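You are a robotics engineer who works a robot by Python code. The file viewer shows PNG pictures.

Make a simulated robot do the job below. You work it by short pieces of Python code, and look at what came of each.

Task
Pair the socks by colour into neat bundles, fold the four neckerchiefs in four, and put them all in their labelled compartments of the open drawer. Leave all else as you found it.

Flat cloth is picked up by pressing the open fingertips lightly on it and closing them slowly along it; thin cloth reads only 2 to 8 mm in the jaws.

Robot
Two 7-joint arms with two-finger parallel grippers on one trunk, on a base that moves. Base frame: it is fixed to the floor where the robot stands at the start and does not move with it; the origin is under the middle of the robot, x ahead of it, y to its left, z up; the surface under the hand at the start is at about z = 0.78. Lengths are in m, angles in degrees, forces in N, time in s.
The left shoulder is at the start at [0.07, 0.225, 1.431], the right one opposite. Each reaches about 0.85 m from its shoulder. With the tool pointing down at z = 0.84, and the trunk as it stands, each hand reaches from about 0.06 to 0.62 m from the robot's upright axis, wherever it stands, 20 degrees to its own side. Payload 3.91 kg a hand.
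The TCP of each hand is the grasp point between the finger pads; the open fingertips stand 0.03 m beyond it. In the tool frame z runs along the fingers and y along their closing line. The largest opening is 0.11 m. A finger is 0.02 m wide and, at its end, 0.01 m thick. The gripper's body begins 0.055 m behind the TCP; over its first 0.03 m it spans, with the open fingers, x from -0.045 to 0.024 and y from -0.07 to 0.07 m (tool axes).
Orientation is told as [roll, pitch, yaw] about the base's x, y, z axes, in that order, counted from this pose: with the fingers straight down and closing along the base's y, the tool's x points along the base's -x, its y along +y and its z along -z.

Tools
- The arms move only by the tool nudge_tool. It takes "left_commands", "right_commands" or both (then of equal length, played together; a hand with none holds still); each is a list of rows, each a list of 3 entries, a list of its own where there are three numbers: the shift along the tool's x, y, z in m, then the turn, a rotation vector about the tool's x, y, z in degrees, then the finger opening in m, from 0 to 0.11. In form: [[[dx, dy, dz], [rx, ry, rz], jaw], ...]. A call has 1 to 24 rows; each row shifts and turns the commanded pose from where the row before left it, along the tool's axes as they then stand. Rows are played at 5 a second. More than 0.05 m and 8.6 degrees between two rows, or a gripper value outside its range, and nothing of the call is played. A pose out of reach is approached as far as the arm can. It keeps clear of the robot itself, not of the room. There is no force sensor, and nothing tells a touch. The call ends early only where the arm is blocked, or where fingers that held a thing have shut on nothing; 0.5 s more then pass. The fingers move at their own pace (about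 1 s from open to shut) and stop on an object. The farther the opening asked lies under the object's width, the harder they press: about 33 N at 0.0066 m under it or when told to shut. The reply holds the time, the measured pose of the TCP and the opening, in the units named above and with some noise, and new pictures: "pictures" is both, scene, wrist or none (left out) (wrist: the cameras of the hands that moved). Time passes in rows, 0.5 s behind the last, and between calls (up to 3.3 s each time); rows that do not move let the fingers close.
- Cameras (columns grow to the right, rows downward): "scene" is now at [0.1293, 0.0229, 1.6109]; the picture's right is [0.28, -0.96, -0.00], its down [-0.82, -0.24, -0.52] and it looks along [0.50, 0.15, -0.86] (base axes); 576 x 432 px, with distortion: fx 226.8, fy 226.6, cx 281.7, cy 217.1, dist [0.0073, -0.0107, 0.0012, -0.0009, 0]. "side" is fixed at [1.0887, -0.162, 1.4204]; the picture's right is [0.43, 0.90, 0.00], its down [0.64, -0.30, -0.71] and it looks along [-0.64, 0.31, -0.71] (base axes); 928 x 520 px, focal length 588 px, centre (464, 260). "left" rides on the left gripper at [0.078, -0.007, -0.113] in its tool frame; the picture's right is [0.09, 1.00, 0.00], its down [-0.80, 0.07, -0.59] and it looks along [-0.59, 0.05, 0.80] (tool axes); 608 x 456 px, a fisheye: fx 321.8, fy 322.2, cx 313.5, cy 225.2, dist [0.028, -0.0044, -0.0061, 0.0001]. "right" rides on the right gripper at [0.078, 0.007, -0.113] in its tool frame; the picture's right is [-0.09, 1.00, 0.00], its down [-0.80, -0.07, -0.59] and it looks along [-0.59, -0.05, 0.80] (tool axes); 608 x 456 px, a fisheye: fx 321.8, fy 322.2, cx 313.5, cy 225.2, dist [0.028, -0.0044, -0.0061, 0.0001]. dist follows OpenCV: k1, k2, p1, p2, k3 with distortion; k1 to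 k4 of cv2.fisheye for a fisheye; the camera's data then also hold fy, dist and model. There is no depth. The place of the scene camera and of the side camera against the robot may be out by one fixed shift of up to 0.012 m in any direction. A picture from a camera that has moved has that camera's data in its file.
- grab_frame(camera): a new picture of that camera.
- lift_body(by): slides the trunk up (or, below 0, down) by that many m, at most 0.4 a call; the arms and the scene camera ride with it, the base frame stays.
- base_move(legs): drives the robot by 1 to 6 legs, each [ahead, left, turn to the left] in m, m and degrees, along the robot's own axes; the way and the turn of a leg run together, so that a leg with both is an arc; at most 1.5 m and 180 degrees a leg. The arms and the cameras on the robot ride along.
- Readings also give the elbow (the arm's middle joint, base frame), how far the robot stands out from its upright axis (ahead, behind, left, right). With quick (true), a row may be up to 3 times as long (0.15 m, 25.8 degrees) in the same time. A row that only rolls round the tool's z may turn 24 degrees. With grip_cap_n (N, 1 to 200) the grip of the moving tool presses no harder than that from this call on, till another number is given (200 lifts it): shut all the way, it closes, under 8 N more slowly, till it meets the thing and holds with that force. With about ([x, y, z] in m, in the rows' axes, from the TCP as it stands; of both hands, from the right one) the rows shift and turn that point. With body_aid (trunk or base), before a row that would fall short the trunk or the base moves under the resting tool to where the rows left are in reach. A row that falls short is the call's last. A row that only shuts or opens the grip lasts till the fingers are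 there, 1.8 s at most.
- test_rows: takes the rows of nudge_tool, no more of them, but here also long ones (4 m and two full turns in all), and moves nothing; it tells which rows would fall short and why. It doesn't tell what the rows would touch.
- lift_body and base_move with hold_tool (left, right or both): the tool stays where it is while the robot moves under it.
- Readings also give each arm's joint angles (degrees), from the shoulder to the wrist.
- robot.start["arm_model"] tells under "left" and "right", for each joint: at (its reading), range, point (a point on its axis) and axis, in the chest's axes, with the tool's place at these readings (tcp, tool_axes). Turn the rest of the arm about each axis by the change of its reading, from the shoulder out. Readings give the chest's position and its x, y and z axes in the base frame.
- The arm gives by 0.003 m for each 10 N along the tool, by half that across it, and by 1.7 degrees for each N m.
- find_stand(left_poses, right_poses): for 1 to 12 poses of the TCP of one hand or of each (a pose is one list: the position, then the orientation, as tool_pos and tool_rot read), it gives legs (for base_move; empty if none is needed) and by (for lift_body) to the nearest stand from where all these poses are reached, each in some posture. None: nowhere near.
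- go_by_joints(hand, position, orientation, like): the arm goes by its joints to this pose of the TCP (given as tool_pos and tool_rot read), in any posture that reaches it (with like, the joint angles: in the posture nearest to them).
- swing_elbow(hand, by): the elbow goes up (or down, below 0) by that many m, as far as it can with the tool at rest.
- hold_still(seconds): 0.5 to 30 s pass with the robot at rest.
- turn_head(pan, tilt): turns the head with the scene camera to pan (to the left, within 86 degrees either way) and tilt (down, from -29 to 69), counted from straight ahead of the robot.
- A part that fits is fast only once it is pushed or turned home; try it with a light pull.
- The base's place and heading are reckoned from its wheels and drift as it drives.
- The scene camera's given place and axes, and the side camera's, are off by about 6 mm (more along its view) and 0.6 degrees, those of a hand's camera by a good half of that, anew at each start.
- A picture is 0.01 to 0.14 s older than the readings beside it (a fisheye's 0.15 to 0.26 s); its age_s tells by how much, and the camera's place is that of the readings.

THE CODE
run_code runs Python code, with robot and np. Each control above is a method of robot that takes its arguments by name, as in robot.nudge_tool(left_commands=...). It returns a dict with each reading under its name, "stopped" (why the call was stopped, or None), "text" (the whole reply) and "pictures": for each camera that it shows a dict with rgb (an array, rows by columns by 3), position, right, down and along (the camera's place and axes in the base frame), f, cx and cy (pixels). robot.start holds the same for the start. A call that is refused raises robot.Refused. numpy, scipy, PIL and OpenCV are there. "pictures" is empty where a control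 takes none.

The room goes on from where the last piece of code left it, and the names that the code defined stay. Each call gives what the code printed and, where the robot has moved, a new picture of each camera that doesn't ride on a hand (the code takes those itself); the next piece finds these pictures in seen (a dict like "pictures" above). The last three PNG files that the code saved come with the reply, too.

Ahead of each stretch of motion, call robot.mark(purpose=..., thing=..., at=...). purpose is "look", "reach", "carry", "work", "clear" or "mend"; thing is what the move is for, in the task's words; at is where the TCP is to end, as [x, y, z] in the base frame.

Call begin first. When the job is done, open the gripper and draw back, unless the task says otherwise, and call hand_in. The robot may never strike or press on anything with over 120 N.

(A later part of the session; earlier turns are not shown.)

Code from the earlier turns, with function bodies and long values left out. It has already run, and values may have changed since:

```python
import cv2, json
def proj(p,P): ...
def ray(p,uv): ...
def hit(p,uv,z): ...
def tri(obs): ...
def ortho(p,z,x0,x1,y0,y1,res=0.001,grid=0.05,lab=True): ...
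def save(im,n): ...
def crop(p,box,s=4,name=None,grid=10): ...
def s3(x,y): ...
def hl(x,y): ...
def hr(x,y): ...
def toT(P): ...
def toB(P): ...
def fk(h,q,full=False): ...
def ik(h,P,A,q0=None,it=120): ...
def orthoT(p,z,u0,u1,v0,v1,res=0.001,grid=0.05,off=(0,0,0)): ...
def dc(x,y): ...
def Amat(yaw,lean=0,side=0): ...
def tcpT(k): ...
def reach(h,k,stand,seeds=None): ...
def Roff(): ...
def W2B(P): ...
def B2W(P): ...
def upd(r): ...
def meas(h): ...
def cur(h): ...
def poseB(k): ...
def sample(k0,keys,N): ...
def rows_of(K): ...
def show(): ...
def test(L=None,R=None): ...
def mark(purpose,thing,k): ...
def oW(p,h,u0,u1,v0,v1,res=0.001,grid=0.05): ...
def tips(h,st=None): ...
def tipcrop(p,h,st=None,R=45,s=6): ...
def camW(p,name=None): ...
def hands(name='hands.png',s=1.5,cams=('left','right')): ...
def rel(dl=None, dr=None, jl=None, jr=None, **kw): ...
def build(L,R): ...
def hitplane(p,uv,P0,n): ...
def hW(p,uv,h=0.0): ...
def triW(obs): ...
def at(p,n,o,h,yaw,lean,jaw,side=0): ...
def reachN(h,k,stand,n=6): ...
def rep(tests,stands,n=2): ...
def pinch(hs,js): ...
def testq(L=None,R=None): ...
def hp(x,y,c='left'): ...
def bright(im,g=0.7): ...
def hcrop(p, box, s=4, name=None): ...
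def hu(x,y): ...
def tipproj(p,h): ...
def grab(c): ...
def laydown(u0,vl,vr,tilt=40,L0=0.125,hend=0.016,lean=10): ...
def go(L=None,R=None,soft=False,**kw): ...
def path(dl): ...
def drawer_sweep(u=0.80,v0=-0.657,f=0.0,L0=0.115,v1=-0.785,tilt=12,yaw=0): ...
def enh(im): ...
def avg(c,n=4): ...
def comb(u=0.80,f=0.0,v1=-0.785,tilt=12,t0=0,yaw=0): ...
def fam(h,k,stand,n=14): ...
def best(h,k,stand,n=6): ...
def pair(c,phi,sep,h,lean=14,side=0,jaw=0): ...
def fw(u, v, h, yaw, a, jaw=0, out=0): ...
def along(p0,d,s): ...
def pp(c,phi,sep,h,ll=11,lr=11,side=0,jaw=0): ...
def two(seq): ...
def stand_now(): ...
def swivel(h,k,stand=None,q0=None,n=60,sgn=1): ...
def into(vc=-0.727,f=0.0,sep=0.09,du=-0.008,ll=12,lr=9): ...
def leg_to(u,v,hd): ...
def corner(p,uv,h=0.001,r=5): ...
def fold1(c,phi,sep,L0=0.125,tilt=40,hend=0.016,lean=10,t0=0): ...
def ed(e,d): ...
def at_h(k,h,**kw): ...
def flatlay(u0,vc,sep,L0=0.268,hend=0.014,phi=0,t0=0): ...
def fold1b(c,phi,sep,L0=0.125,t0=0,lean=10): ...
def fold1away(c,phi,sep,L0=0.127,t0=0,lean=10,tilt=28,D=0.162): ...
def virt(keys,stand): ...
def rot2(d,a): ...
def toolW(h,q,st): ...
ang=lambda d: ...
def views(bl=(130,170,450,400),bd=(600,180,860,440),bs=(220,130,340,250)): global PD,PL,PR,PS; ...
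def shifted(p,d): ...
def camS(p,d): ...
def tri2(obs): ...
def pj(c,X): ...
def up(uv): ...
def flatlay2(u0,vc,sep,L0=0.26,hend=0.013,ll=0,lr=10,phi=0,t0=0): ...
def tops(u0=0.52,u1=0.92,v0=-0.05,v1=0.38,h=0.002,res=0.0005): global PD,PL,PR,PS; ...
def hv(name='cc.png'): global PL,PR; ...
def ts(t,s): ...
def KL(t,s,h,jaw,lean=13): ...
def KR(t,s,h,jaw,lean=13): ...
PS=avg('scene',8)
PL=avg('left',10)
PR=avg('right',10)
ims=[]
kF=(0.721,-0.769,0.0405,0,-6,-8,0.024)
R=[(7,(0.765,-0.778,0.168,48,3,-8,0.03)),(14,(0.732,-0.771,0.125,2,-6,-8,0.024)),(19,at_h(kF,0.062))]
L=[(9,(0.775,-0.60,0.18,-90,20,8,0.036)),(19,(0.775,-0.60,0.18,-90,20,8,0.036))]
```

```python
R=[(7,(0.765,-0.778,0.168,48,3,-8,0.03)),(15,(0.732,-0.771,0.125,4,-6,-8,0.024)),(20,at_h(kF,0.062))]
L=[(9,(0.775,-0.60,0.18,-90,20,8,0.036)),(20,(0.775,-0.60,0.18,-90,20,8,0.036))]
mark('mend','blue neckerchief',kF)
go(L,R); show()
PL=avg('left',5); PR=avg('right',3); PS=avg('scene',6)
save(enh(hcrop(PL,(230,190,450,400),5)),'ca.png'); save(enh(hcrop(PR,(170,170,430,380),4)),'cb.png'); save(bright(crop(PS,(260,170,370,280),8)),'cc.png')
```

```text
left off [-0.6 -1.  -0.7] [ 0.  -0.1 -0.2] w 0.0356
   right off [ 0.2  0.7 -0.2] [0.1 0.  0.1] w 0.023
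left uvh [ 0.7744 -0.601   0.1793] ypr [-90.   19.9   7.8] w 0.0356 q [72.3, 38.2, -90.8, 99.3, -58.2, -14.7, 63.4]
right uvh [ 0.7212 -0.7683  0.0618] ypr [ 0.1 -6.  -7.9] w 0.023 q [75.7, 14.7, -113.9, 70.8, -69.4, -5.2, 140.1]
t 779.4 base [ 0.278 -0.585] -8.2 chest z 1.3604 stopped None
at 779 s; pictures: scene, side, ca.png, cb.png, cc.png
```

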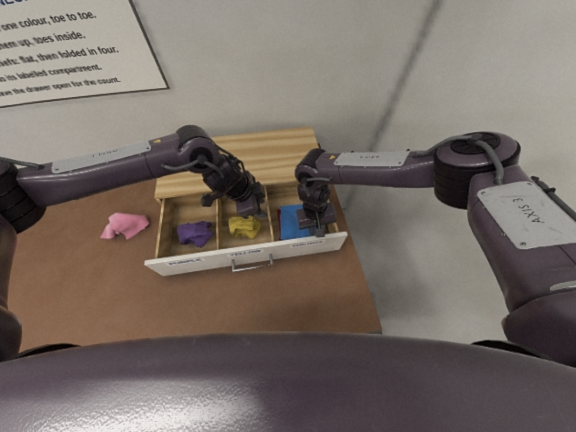

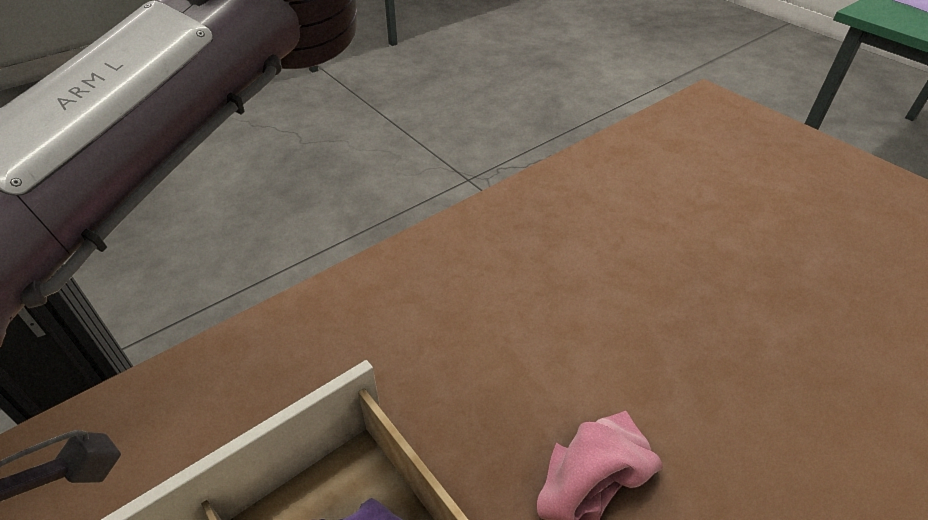

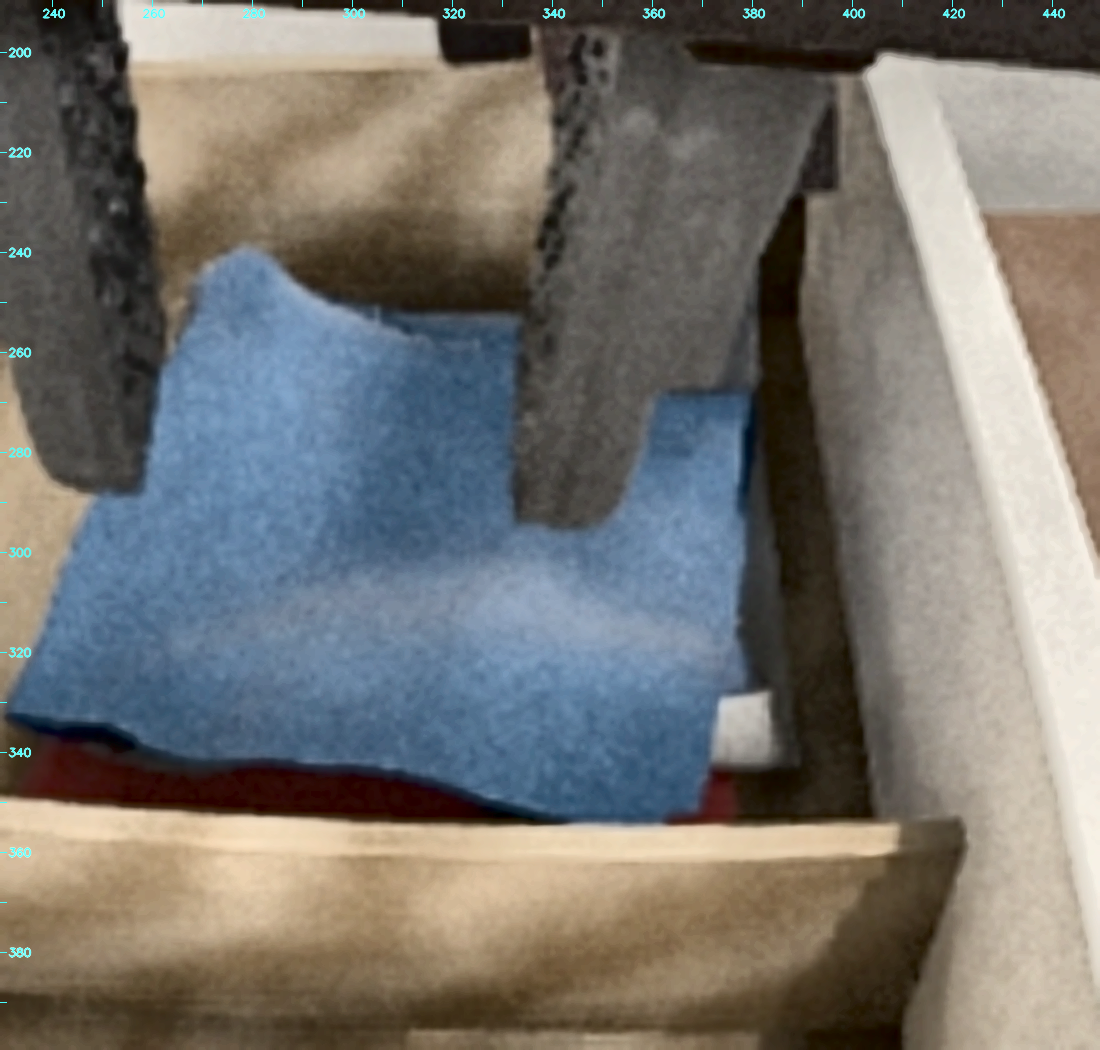

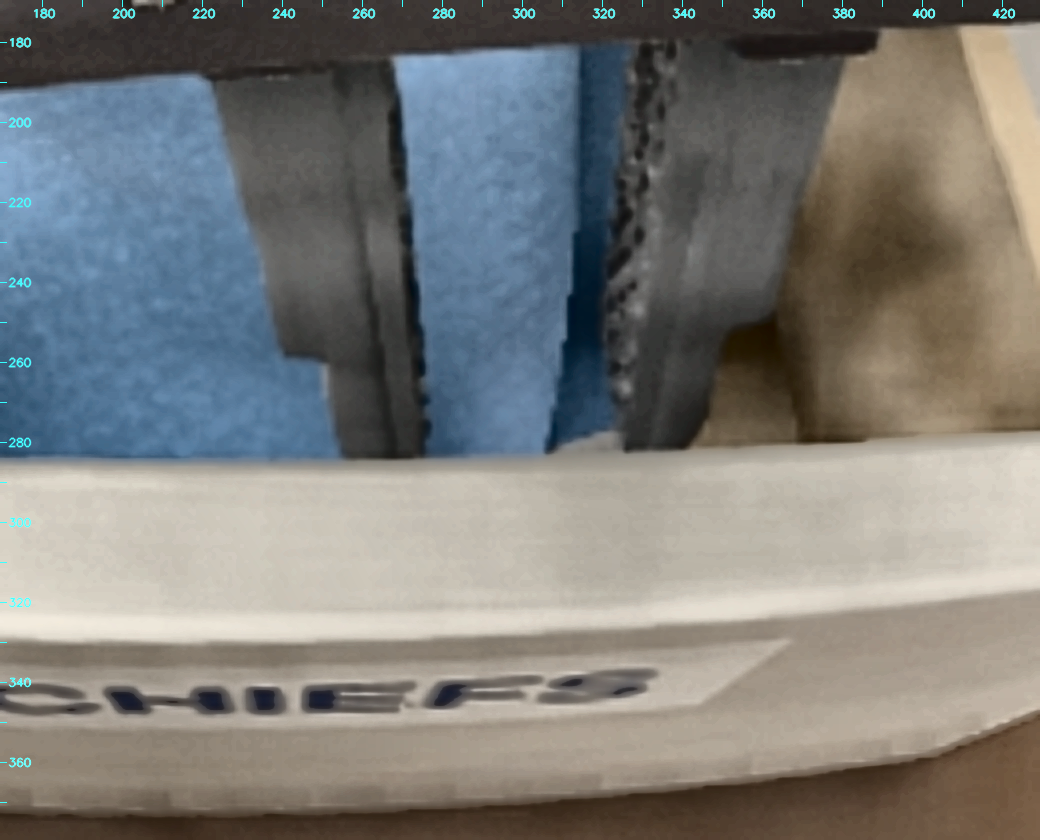

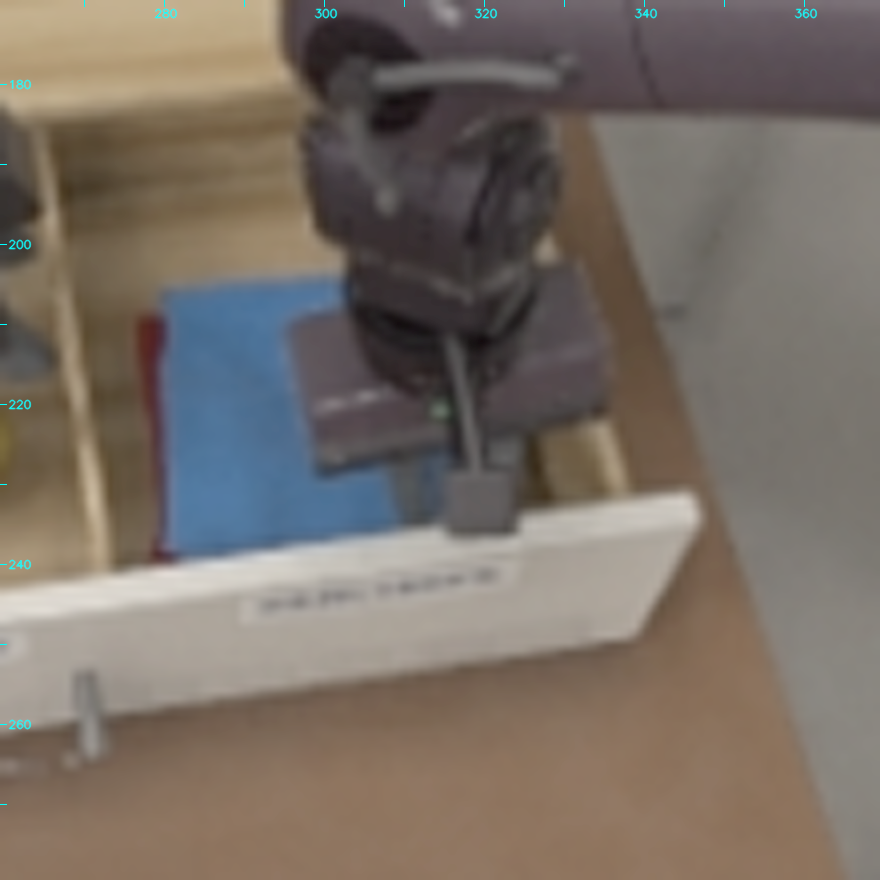

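```python
kF=(0.7215,-0.7695,0.0408,0,-6,-8,0.023)
mark('mend','blue neckerchief',kF)
go(None,[(4,kF)]); 
pinch('r',[0.014,0]); show()
PL=avg('left',5); PR=avg('right',3)
save(enh(hcrop(PL,(230,190,450,400),5)),'ca.png'); save(enh(hcrop(PR,(170,170,430,300),4)),'cb.png')
```

```text
right off [ 0.  -0.1  0.3] [0.1 0.  0.1] w 0.023
pinch 0.0356 0.0017 1.1
left uvh [ 0.7747 -0.6007  0.1795] ypr [-90.   19.9   7.8] w 0.0356 q [72.1, 38.2, -90.9, 99.1, -58.0, -14.7, 63.2]
right uvh [ 0.7215 -0.7693  0.0406] ypr [-0.  -6.1 -7.9] w 0.0017 q [73.8, 12.7, -116.4, 66.6, -66.4, -4.2, 138.8]
t 781.8 base [ 0.278 -0.585] -8.2 chest z 1.3621 stopped None
at 782 s; pictures: scene, side, ca.png, cb.png
```

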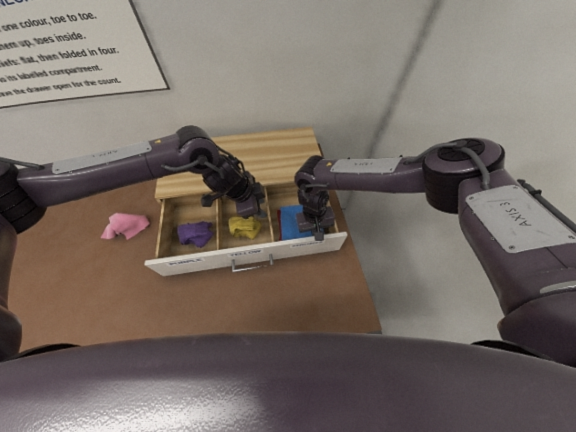

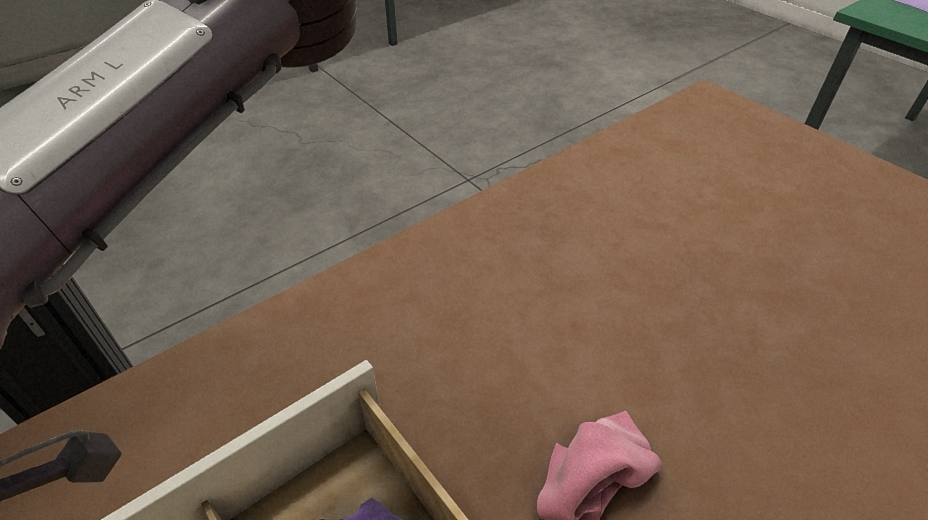

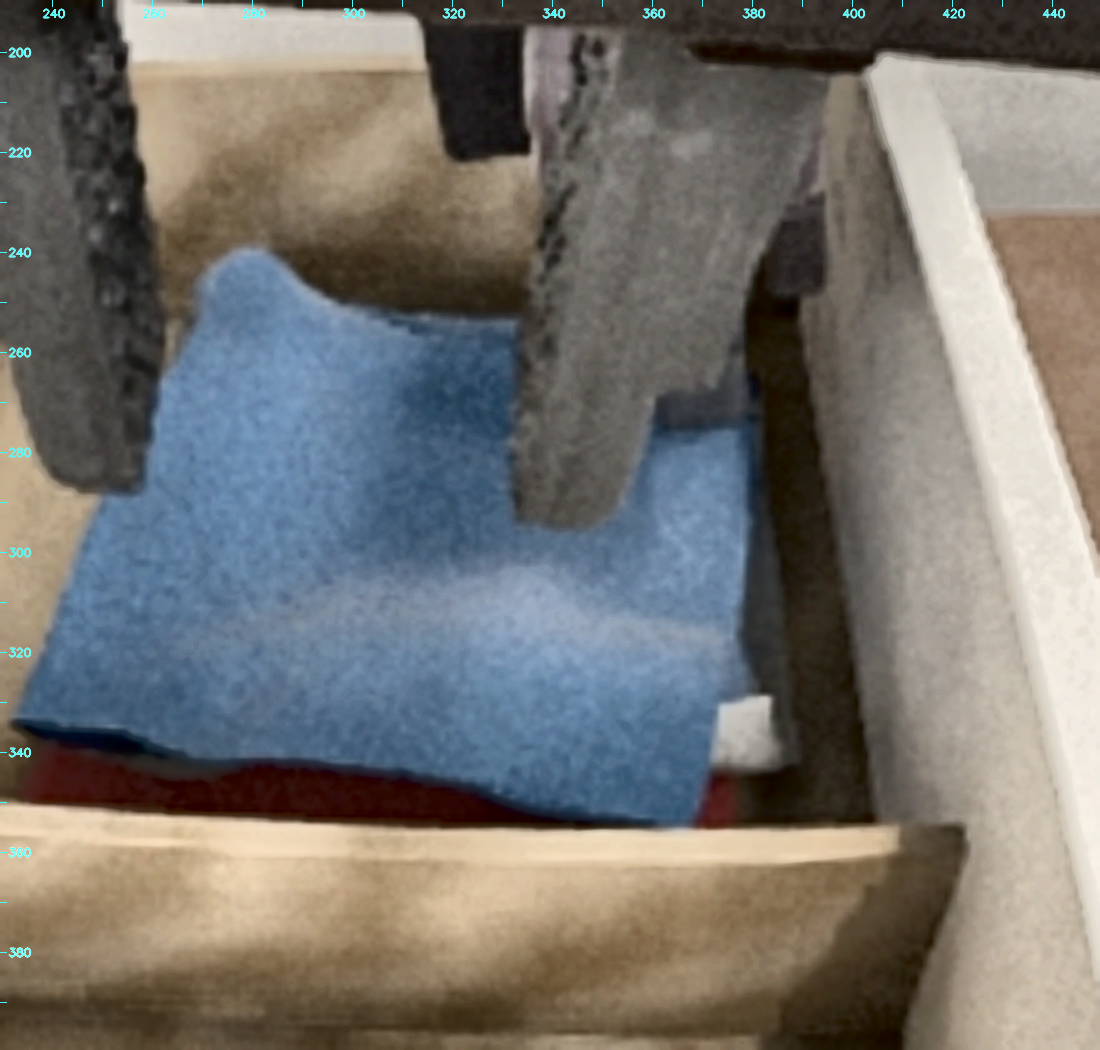

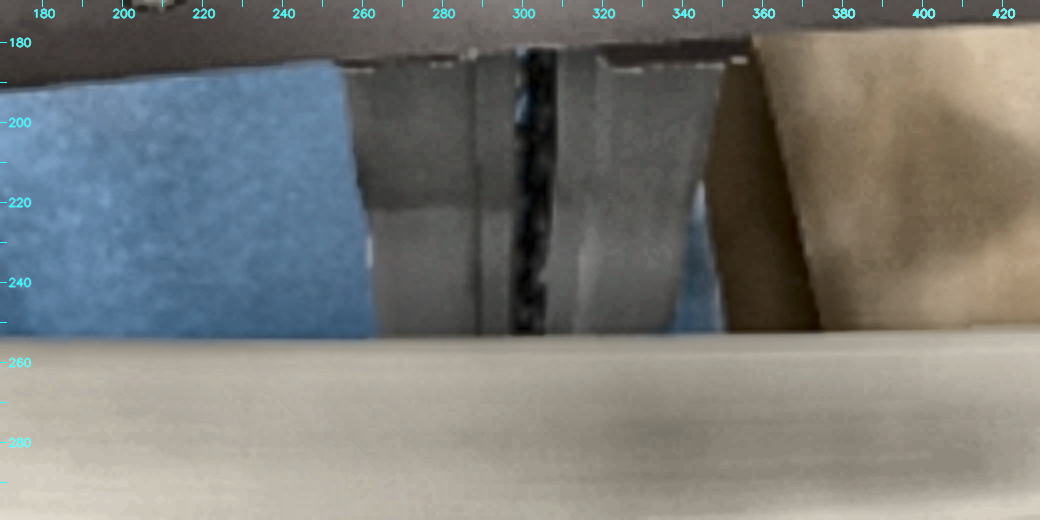

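```python
kE=(0.733,-0.799,0.049,-3,-6,-10,0)
mark('mend','blue neckerchief',kE)
go(None,[(2,(0.722,-0.772,0.05,0,-6,-8,0)),(8,kE)]); show()
PL=avg('left',5); PS=avg('scene',6)
save(enh(hcrop(PL,(220,190,440,400),5)),'ca.png'); save(bright(crop(PS,(260,170,370,280),8)),'cc.png')
```

```text
right off [ 0.1 -0.3  0.5] [ 0.2 -0.2 -0.1] w 0.0017
left uvh [ 0.7748 -0.6008  0.1795] ypr [-90.   19.9   7.8] w 0.0356 q [72.1, 38.2, -90.9, 99.1, -58.0, -14.7, 63.2]
right uvh [ 0.7331 -0.7993  0.0495] ypr [ -2.8  -6.2 -10.1] w 0.0017 q [74.8, 14.2, -116.1, 64.6, -68.4, -3.6, 138.2]
t 783.7 base [ 0.278 -0.585] -8.2 chest z 1.3621 stopped None
at 784 s; pictures: scene, side, ca.png, cc.png
```

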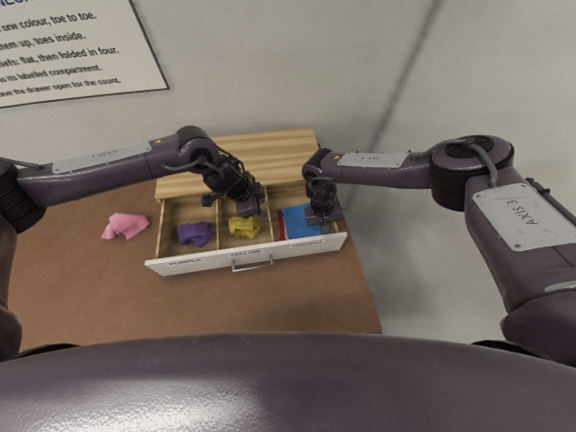

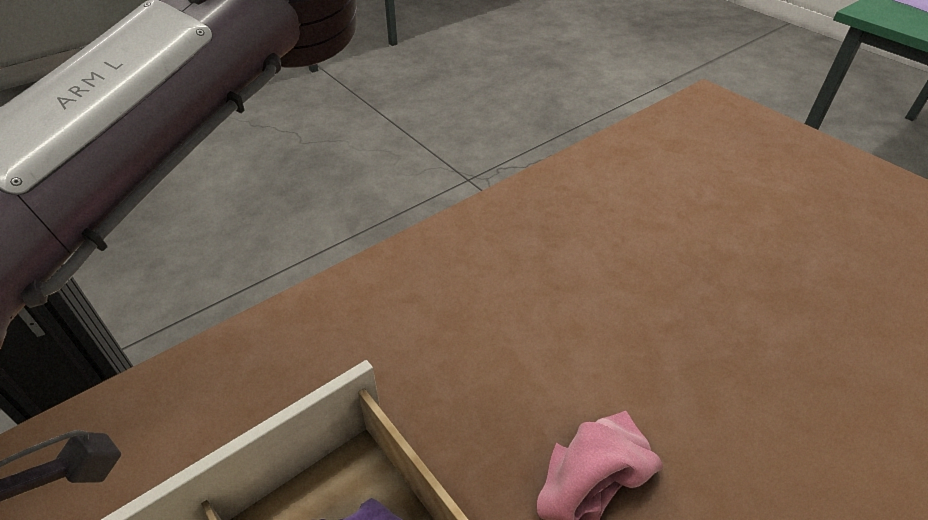

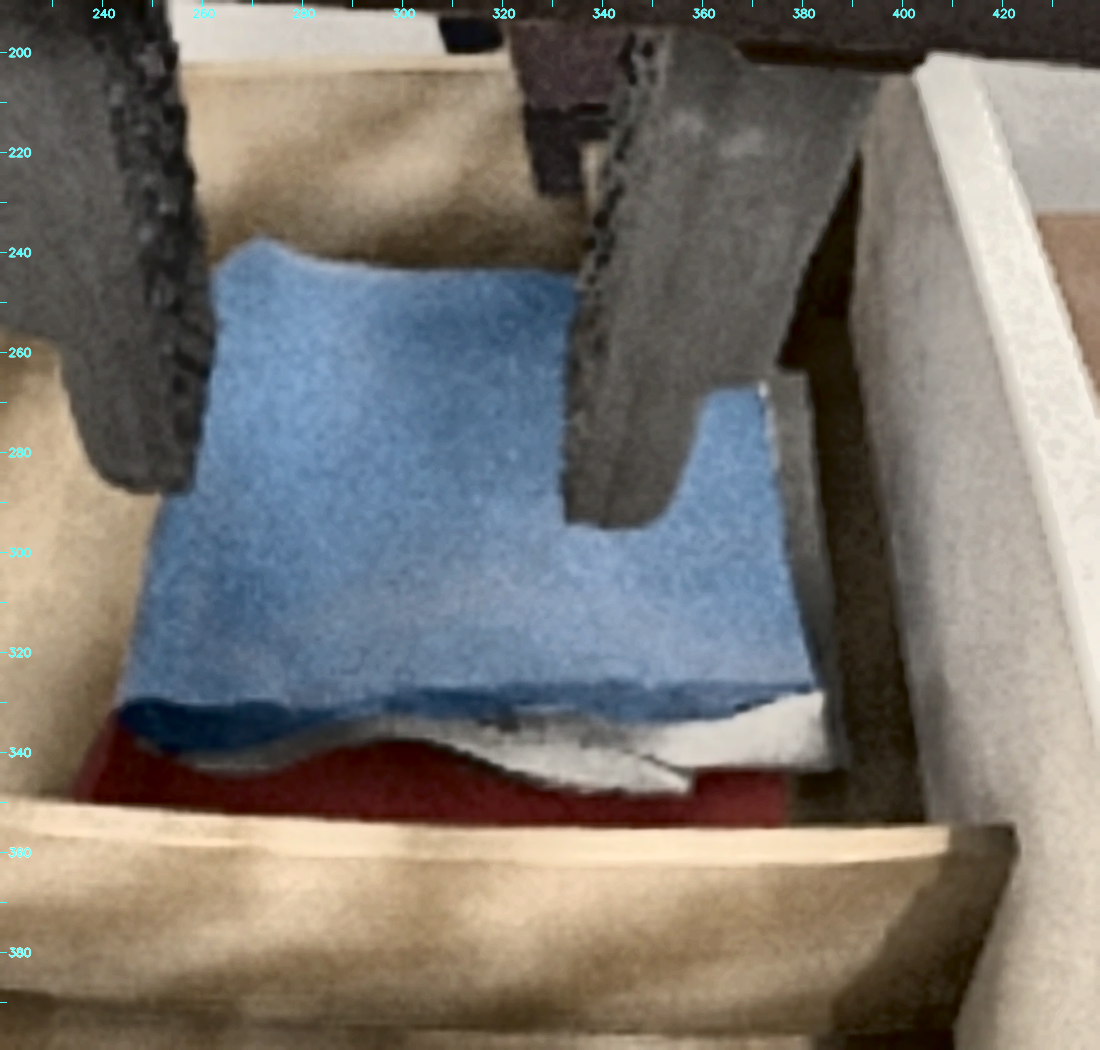

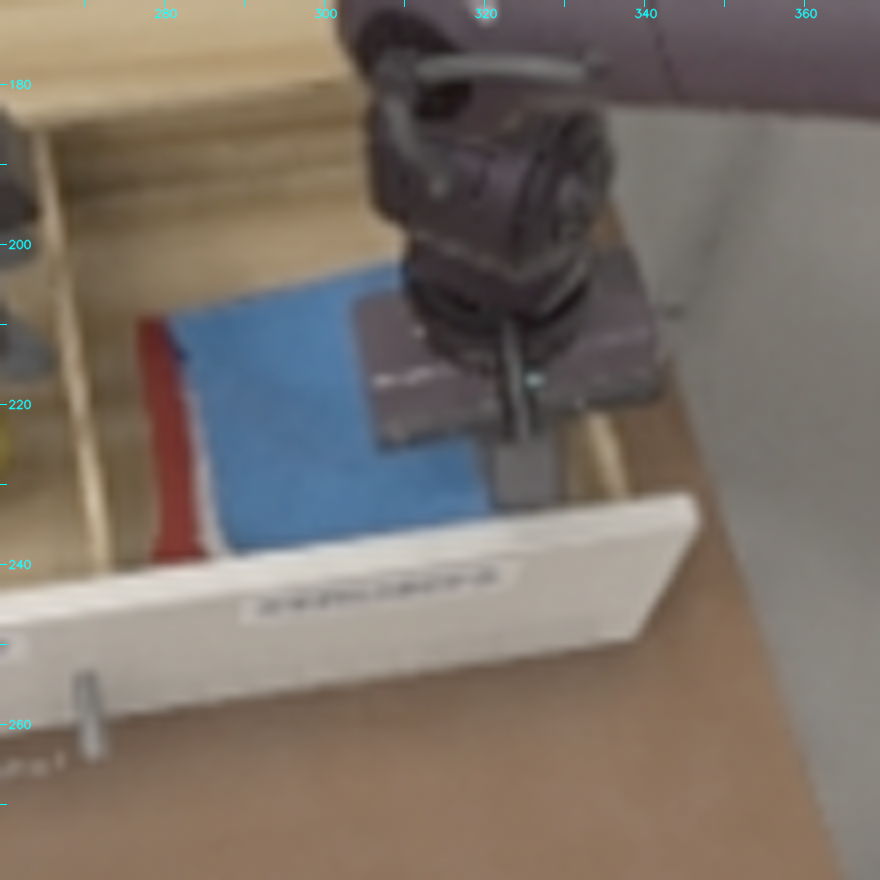

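```python
R=[(1,(0.733,-0.798,0.048,-3,-6,-10,0.015)),(3,(0.733,-0.7975,0.049,-3,-6,-10,0.015)),(6,(0.735,-0.795,0.085,-2,-5,-10,0.018)),(10,(0.745,-0.788,0.14,12,0,-8,0.026)),(18,(0.775,-0.778,0.175,58,12,-4,0.028))]
print(testq(None,R))
mark('clear','blue neckerchief',R[-1][1])
go(None,R); show()
PL=avg('left',6); PR=avg('right',6); PS=avg('scene',6)
save(enh(hcrop(PL,(220,200,420,380),5)),'ca.png'); save(enh(hcrop(PR,(150,200,400,430),4)),'cb.png'); save(bright(crop(PS,(260,170,370,280),8)),'cc.png')
```

```text
every row is in reach
   right off [-0.4 -0.7 -0.4] [-0.3  0.1 -0.3] w 0.0287
left uvh [ 0.7745 -0.6012  0.1795] ypr [-90.   19.8   7.8] w 0.0356 q [72.1, 38.2, -90.9, 99.1, -58.0, -14.7, 63.2]
right uvh [ 0.7746 -0.7787  0.1746] ypr [57.7 12.1 -4.3] w 0.0287 q [93.3, 35.2, -117.4, 95.4, -51.8, -2.8, 83.9]
t 787.8 base [ 0.278 -0.585] -8.2 chest z 1.3621 stopped None
at 788 s; pictures: scene, side, ca.png, cb.png, cc.png
```

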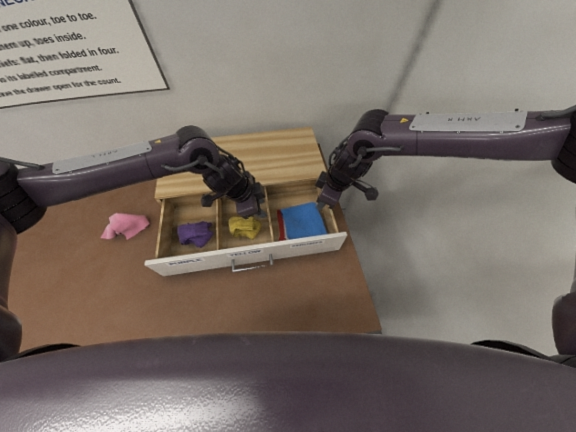

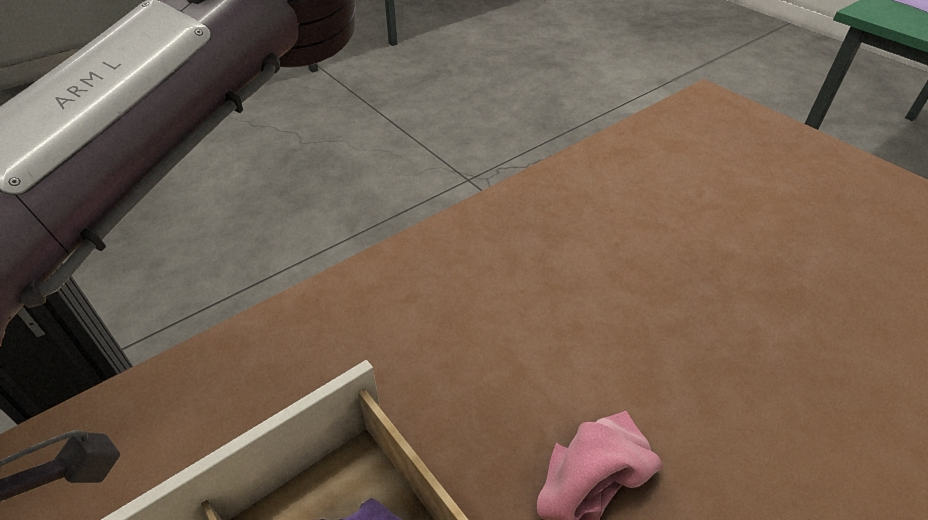

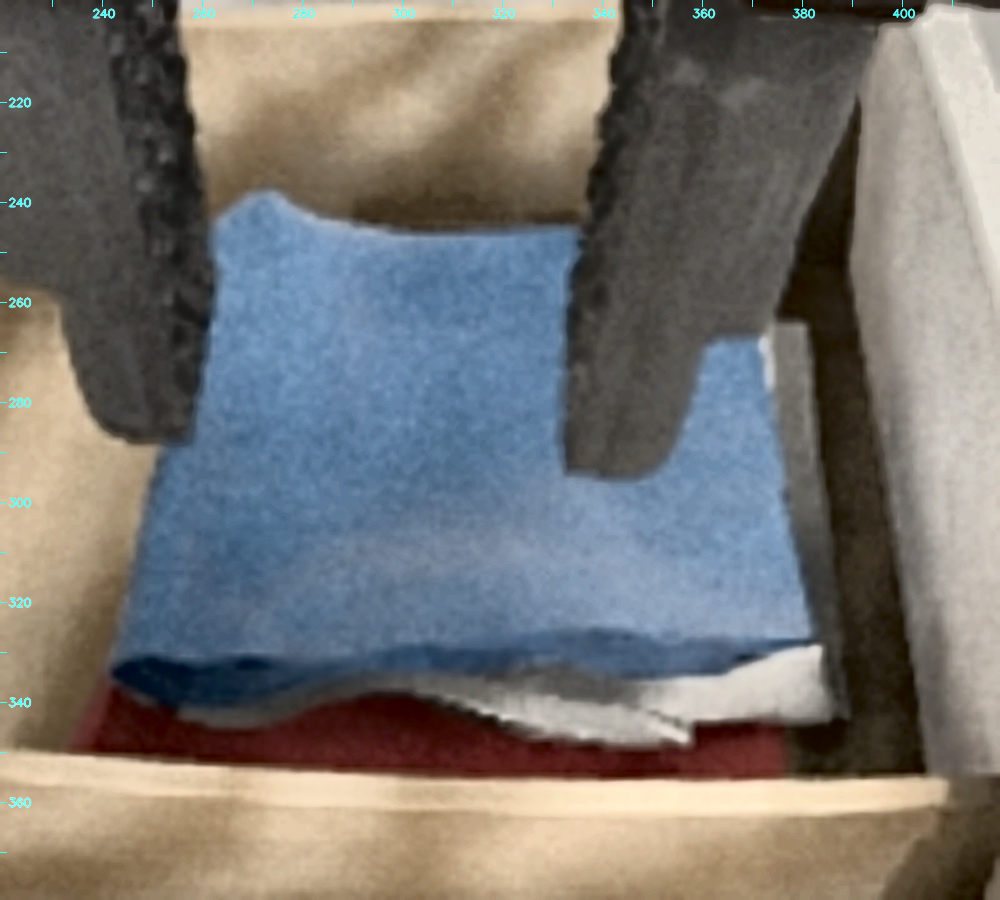

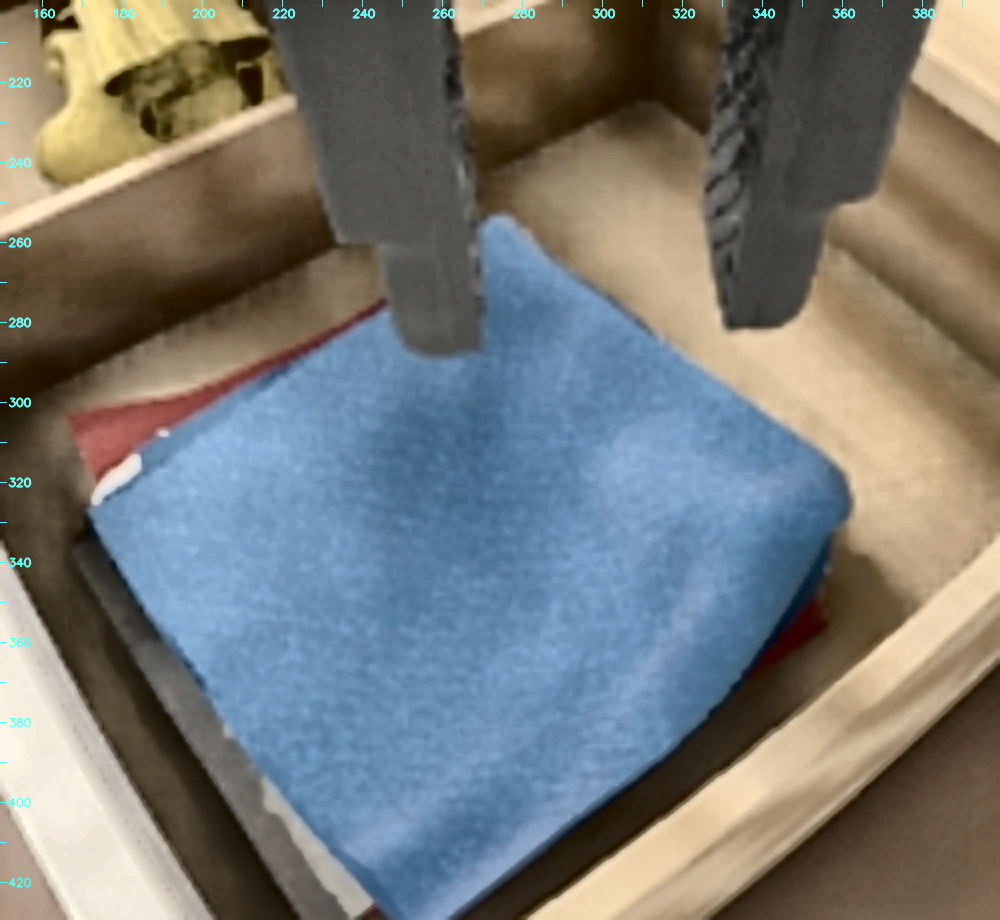

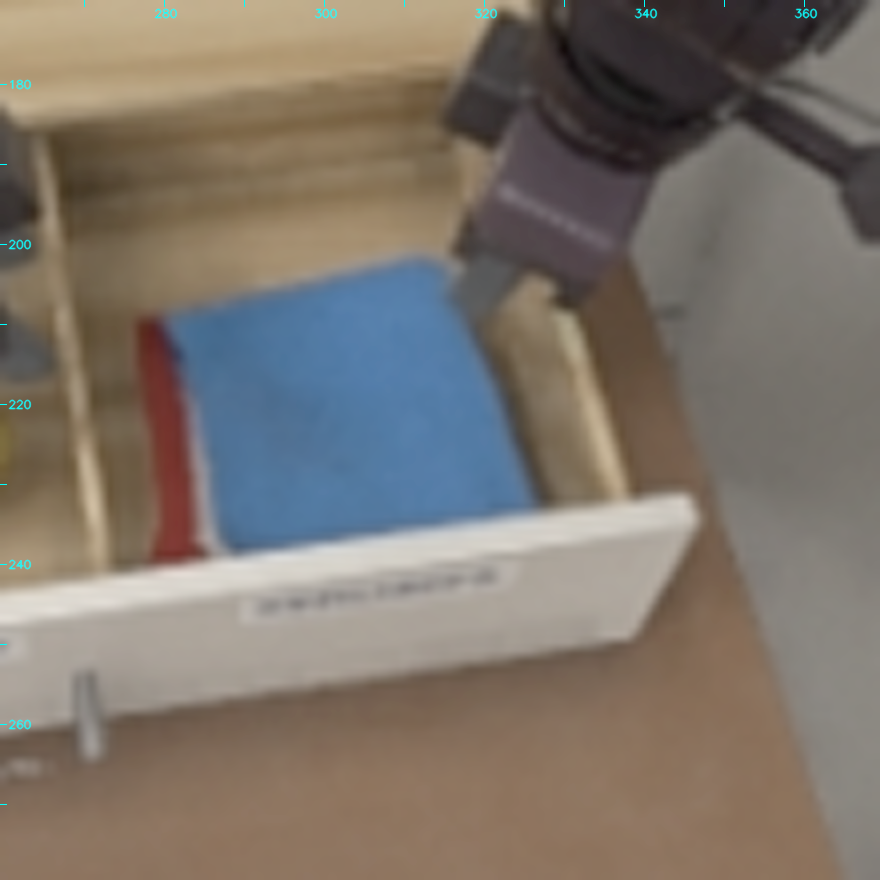

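```python
print('peak',triW([(PL,hu(272,238)),(PR,hu(358,325))]),'FL',triW([(PL,hu(243,333)),(PR,hu(274,253))]),'NL',triW([(PL,hu(382,327)),(PR,hu(172,327))]))
leg=leg_to(0.29,-0.03,0); print(leg)
mark('reach','pink neckerchief',(0.84,-0.10,0.0,60,13,0,0.026))
r=upd(robot.base_move(legs=[leg])); print(r['stopped']); show()
PL=avg('left',6); PR=avg('right',6); PS=avg('scene',8); PD=avg('side',6)
im=np.hstack([PL['rgb'][::-1,::-1][170:,40:560],PR['rgb'][::-1,::-1][170:,40:560]]); save(enh(bright(cv2.resize(im,None,fx=1.75,fy=1.75,interpolation=cv2.INTER_CUBIC))),'cc.png')
save(enh(bright(crop(PD,(525,395,675,520),7))),'ca.png')
```

```text
peak (array([ 0.8369, -0.7877,  0.0745]), [0.0005, 0.0005]) FL (array([ 0.8443, -0.6622,  0.0517]), [0.0005, 0.0005]) NL (array([ 0.7143, -0.6809,  0.044 ]), [0.0002, 0.0002])
[-0.028, 0.5552, 8.2]
None
left uvh [0.7803 0.0209 0.1795] ypr [-81.7  19.9   7.8] w 0.0356 q [72.1, 38.2, -90.9, 99.1, -58.0, -14.7, 63.2]
right uvh [ 0.8055 -0.1548  0.175 ] ypr [66.  12.1 -4.3] w 0.0287 q [93.3, 35.3, -117.3, 95.5, -51.8, -2.9, 84.1]
t 791.7 base [ 0.282 -0.035] 0.1 chest z 1.3621 stopped None
at 792 s; pictures: scene, side, cc.png, ca.png
```

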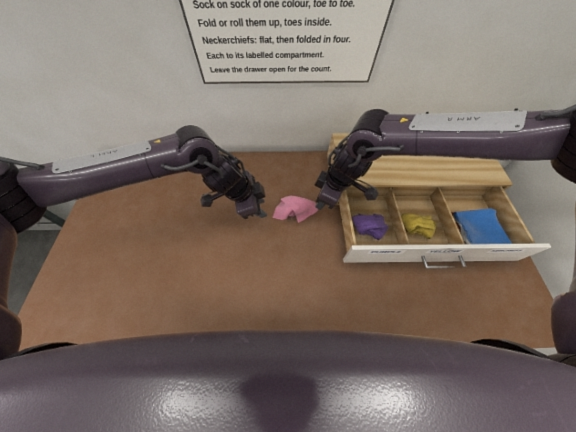

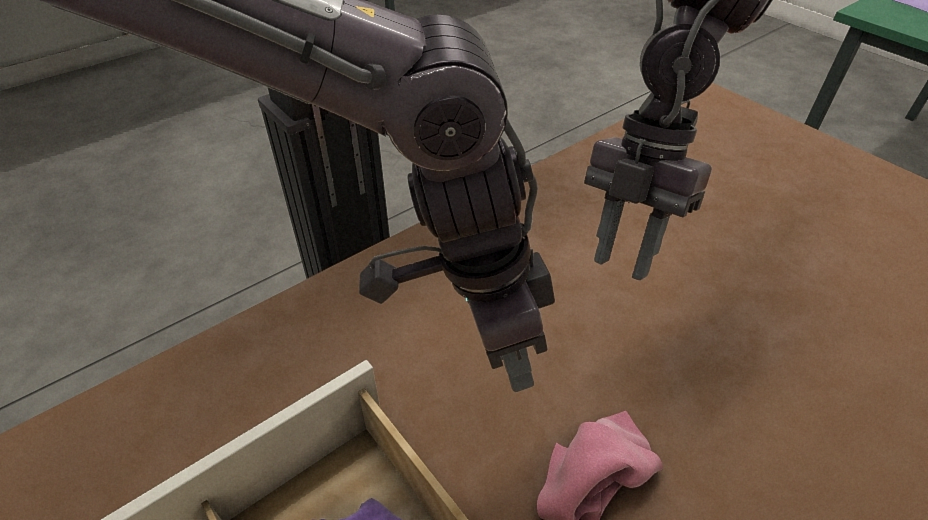

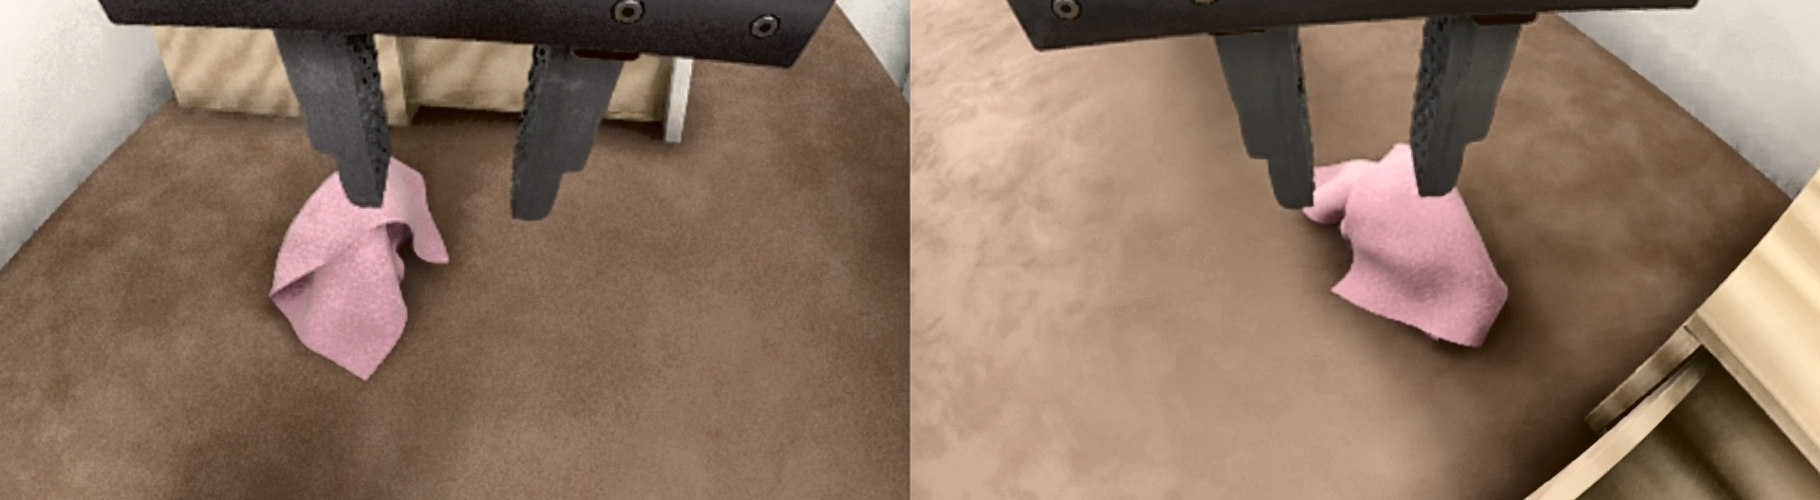

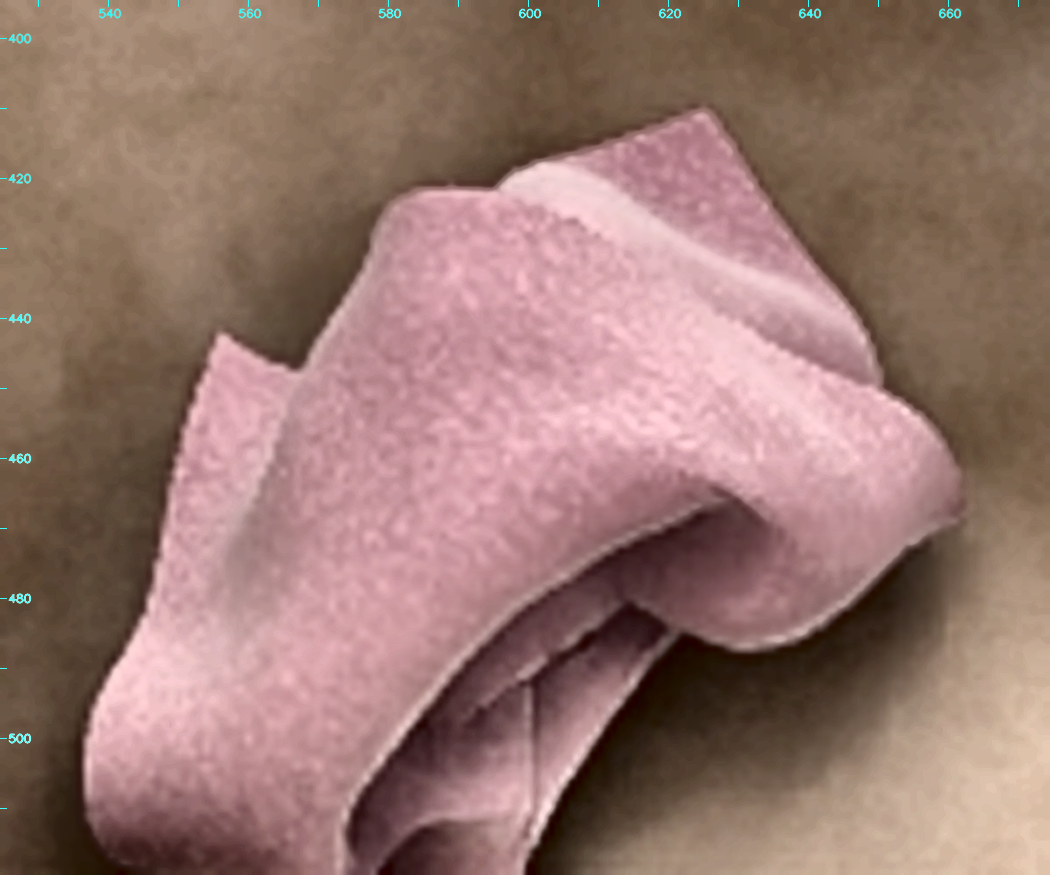

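```python
PL=avg('left',12); PR=avg('right',12)
save(enh(hcrop(PL,(185,250,310,395),7)),'ca.png'); save(enh(hcrop(PR,(255,240,390,380),7)),'cb.png')
PS=avg('scene',16); save(enh(bright(crop(PS,(265,188,325,230),16))),'cc.png')
```

```text
at 792 s; pictures: ca.png, cb.png, cc.png
```

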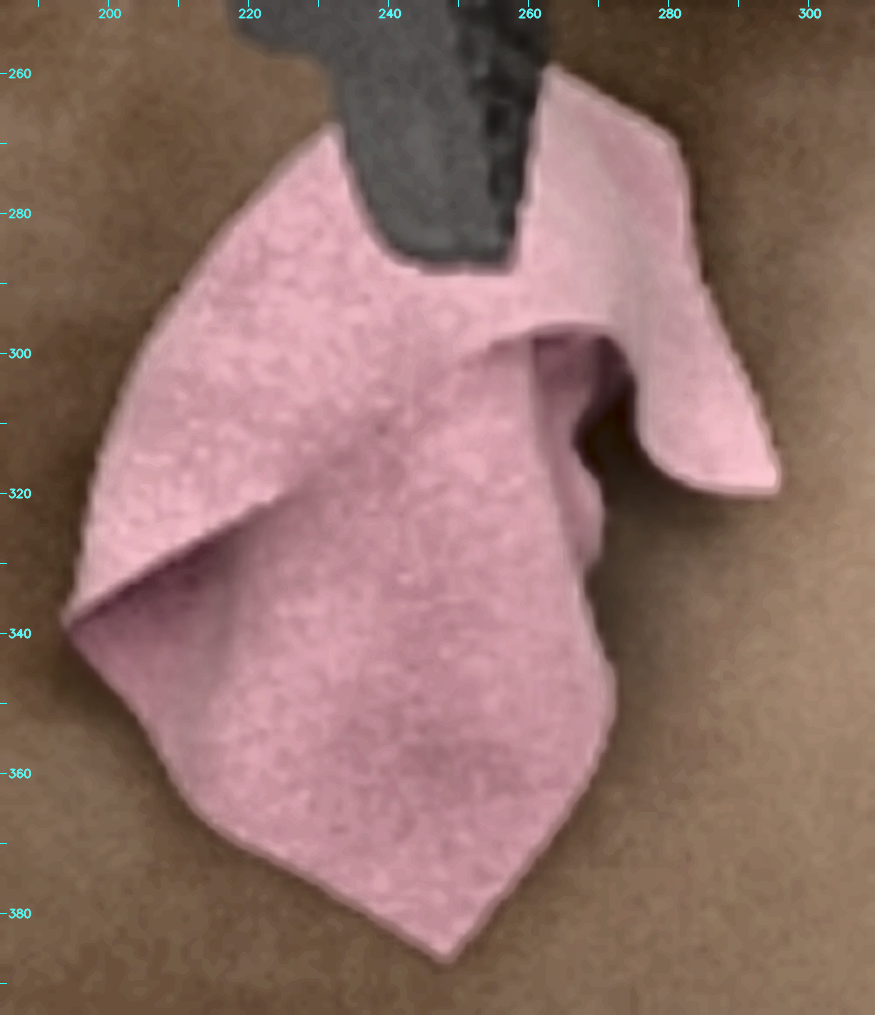

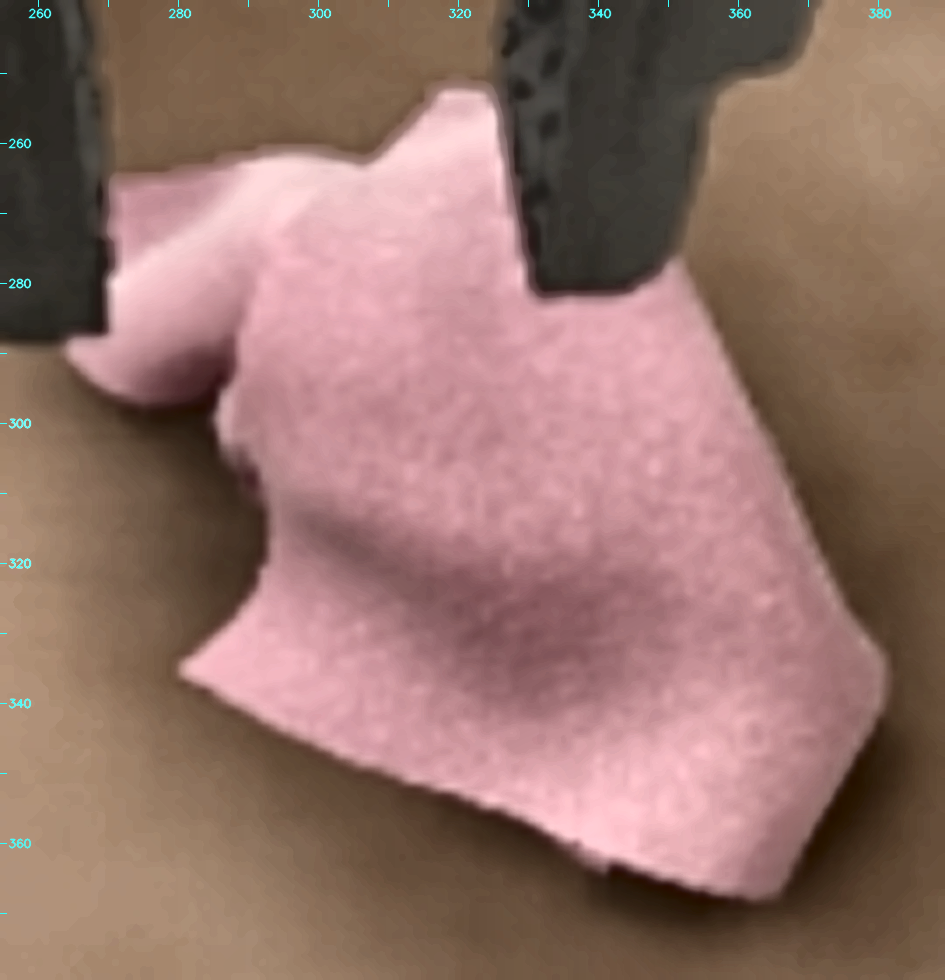

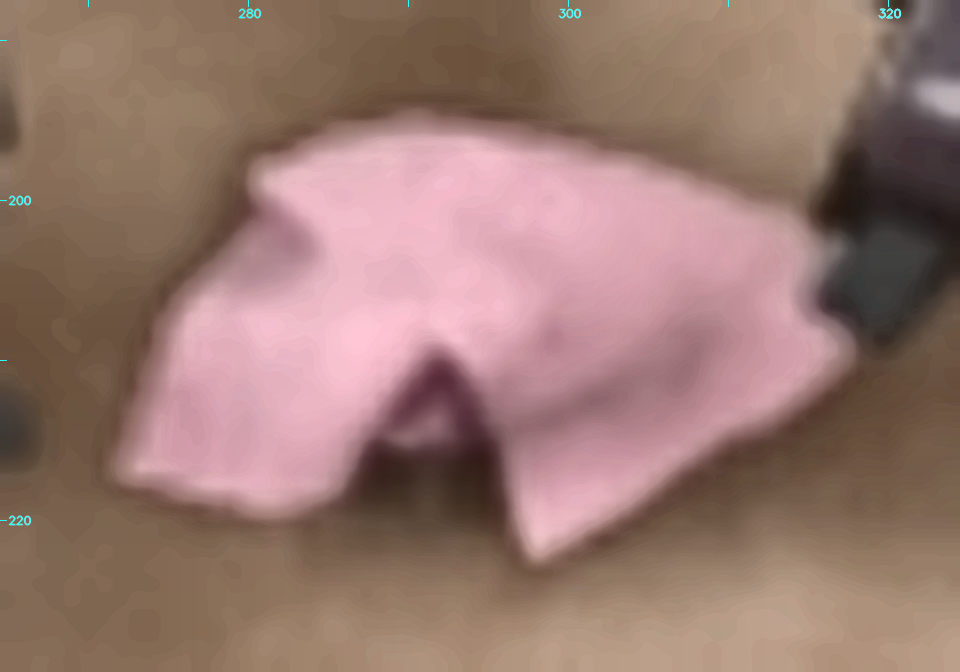

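```python
X2,er=triW([(PL,hu(295.7,319.7)),(PR,hu(280,335.3))]); print('P2',X2,er)
print('P1',hW(PL,hu(248,387),0.001),'side P1',hW(PD,(625.3,410.3),0.001),'side P2',hW(PD,(556,442),X2[2]),'scene',hW(PS,(298,222.8),X2[2]))
DS=tuple(np.r_[hW(PL,hu(248,387),0.001)-hW(PD,(625.3,410.3),0.001),0]); SS=tuple(np.r_[X2[:2]-hW(PS,(298,222.8),X2[2]),0]); print(DS,SS)
cD=camS(PD,DS); cR=camW(PR); cL=camW(PL)
print('shelf end',tri2([(cL,hu(281,269)),(cR,hu(365,367))]))
print('edge bend',tri2([(cL,hu(278,316.5)),(cR,hu(292.5,322))]))
for h in (0.002,0.01): print(h,'edge1',hW(PR,hu(291,325),h),hW(PL,hu(284,319.5),h),'edge3',hW(PR,hu(305,347),h),hW(PL,hu(289,300),h),'peek',hW(PR,hu(341,364),h))
save(enh(bright(np.hstack([oW(PL,X2[2],0.80,0.94,-0.17,-0.03,res=0.0002,grid=0.01),oW(PR,X2[2],0.80,0.94,-0.17,-0.03,res=0.0002,grid=0.01)]))),'ca.png')
```

```text
P2 [ 0.8299 -0.0964  0.0026] [0.0002, 0.0002]
P1 [0.8526 0.    ] side P1 [ 0.8528 -0.018 ] side P2 [ 0.8295 -0.1145] scene [ 0.8263 -0.0933]
(np.float64(-0.00019999999999997797), np.float64(0.018), np.float64(0.0)) (np.float64(0.0035999999999999366), np.float64(-0.0031000000000000055), np.float64(0.0))
shelf end (array([ 0.8755, -0.1733,  0.0124]), [0.0051, 0.0051])
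edge bend (array([ 0.8481, -0.0914,  0.0093]), [0.0007, 0.0007])
0.002 edge1 [ 0.8467 -0.0903] [ 0.8434 -0.0945] edge3 [ 0.846  -0.1202] [ 0.8467 -0.1266] peek [ 0.8672 -0.1546]
0.01 edge1 [ 0.8439 -0.0944] [ 0.8405 -0.088 ] edge3 [ 0.8432 -0.1235] [ 0.8437 -0.1192] peek [ 0.8638 -0.157 ]
at 792 s; pictures: ca.png
```

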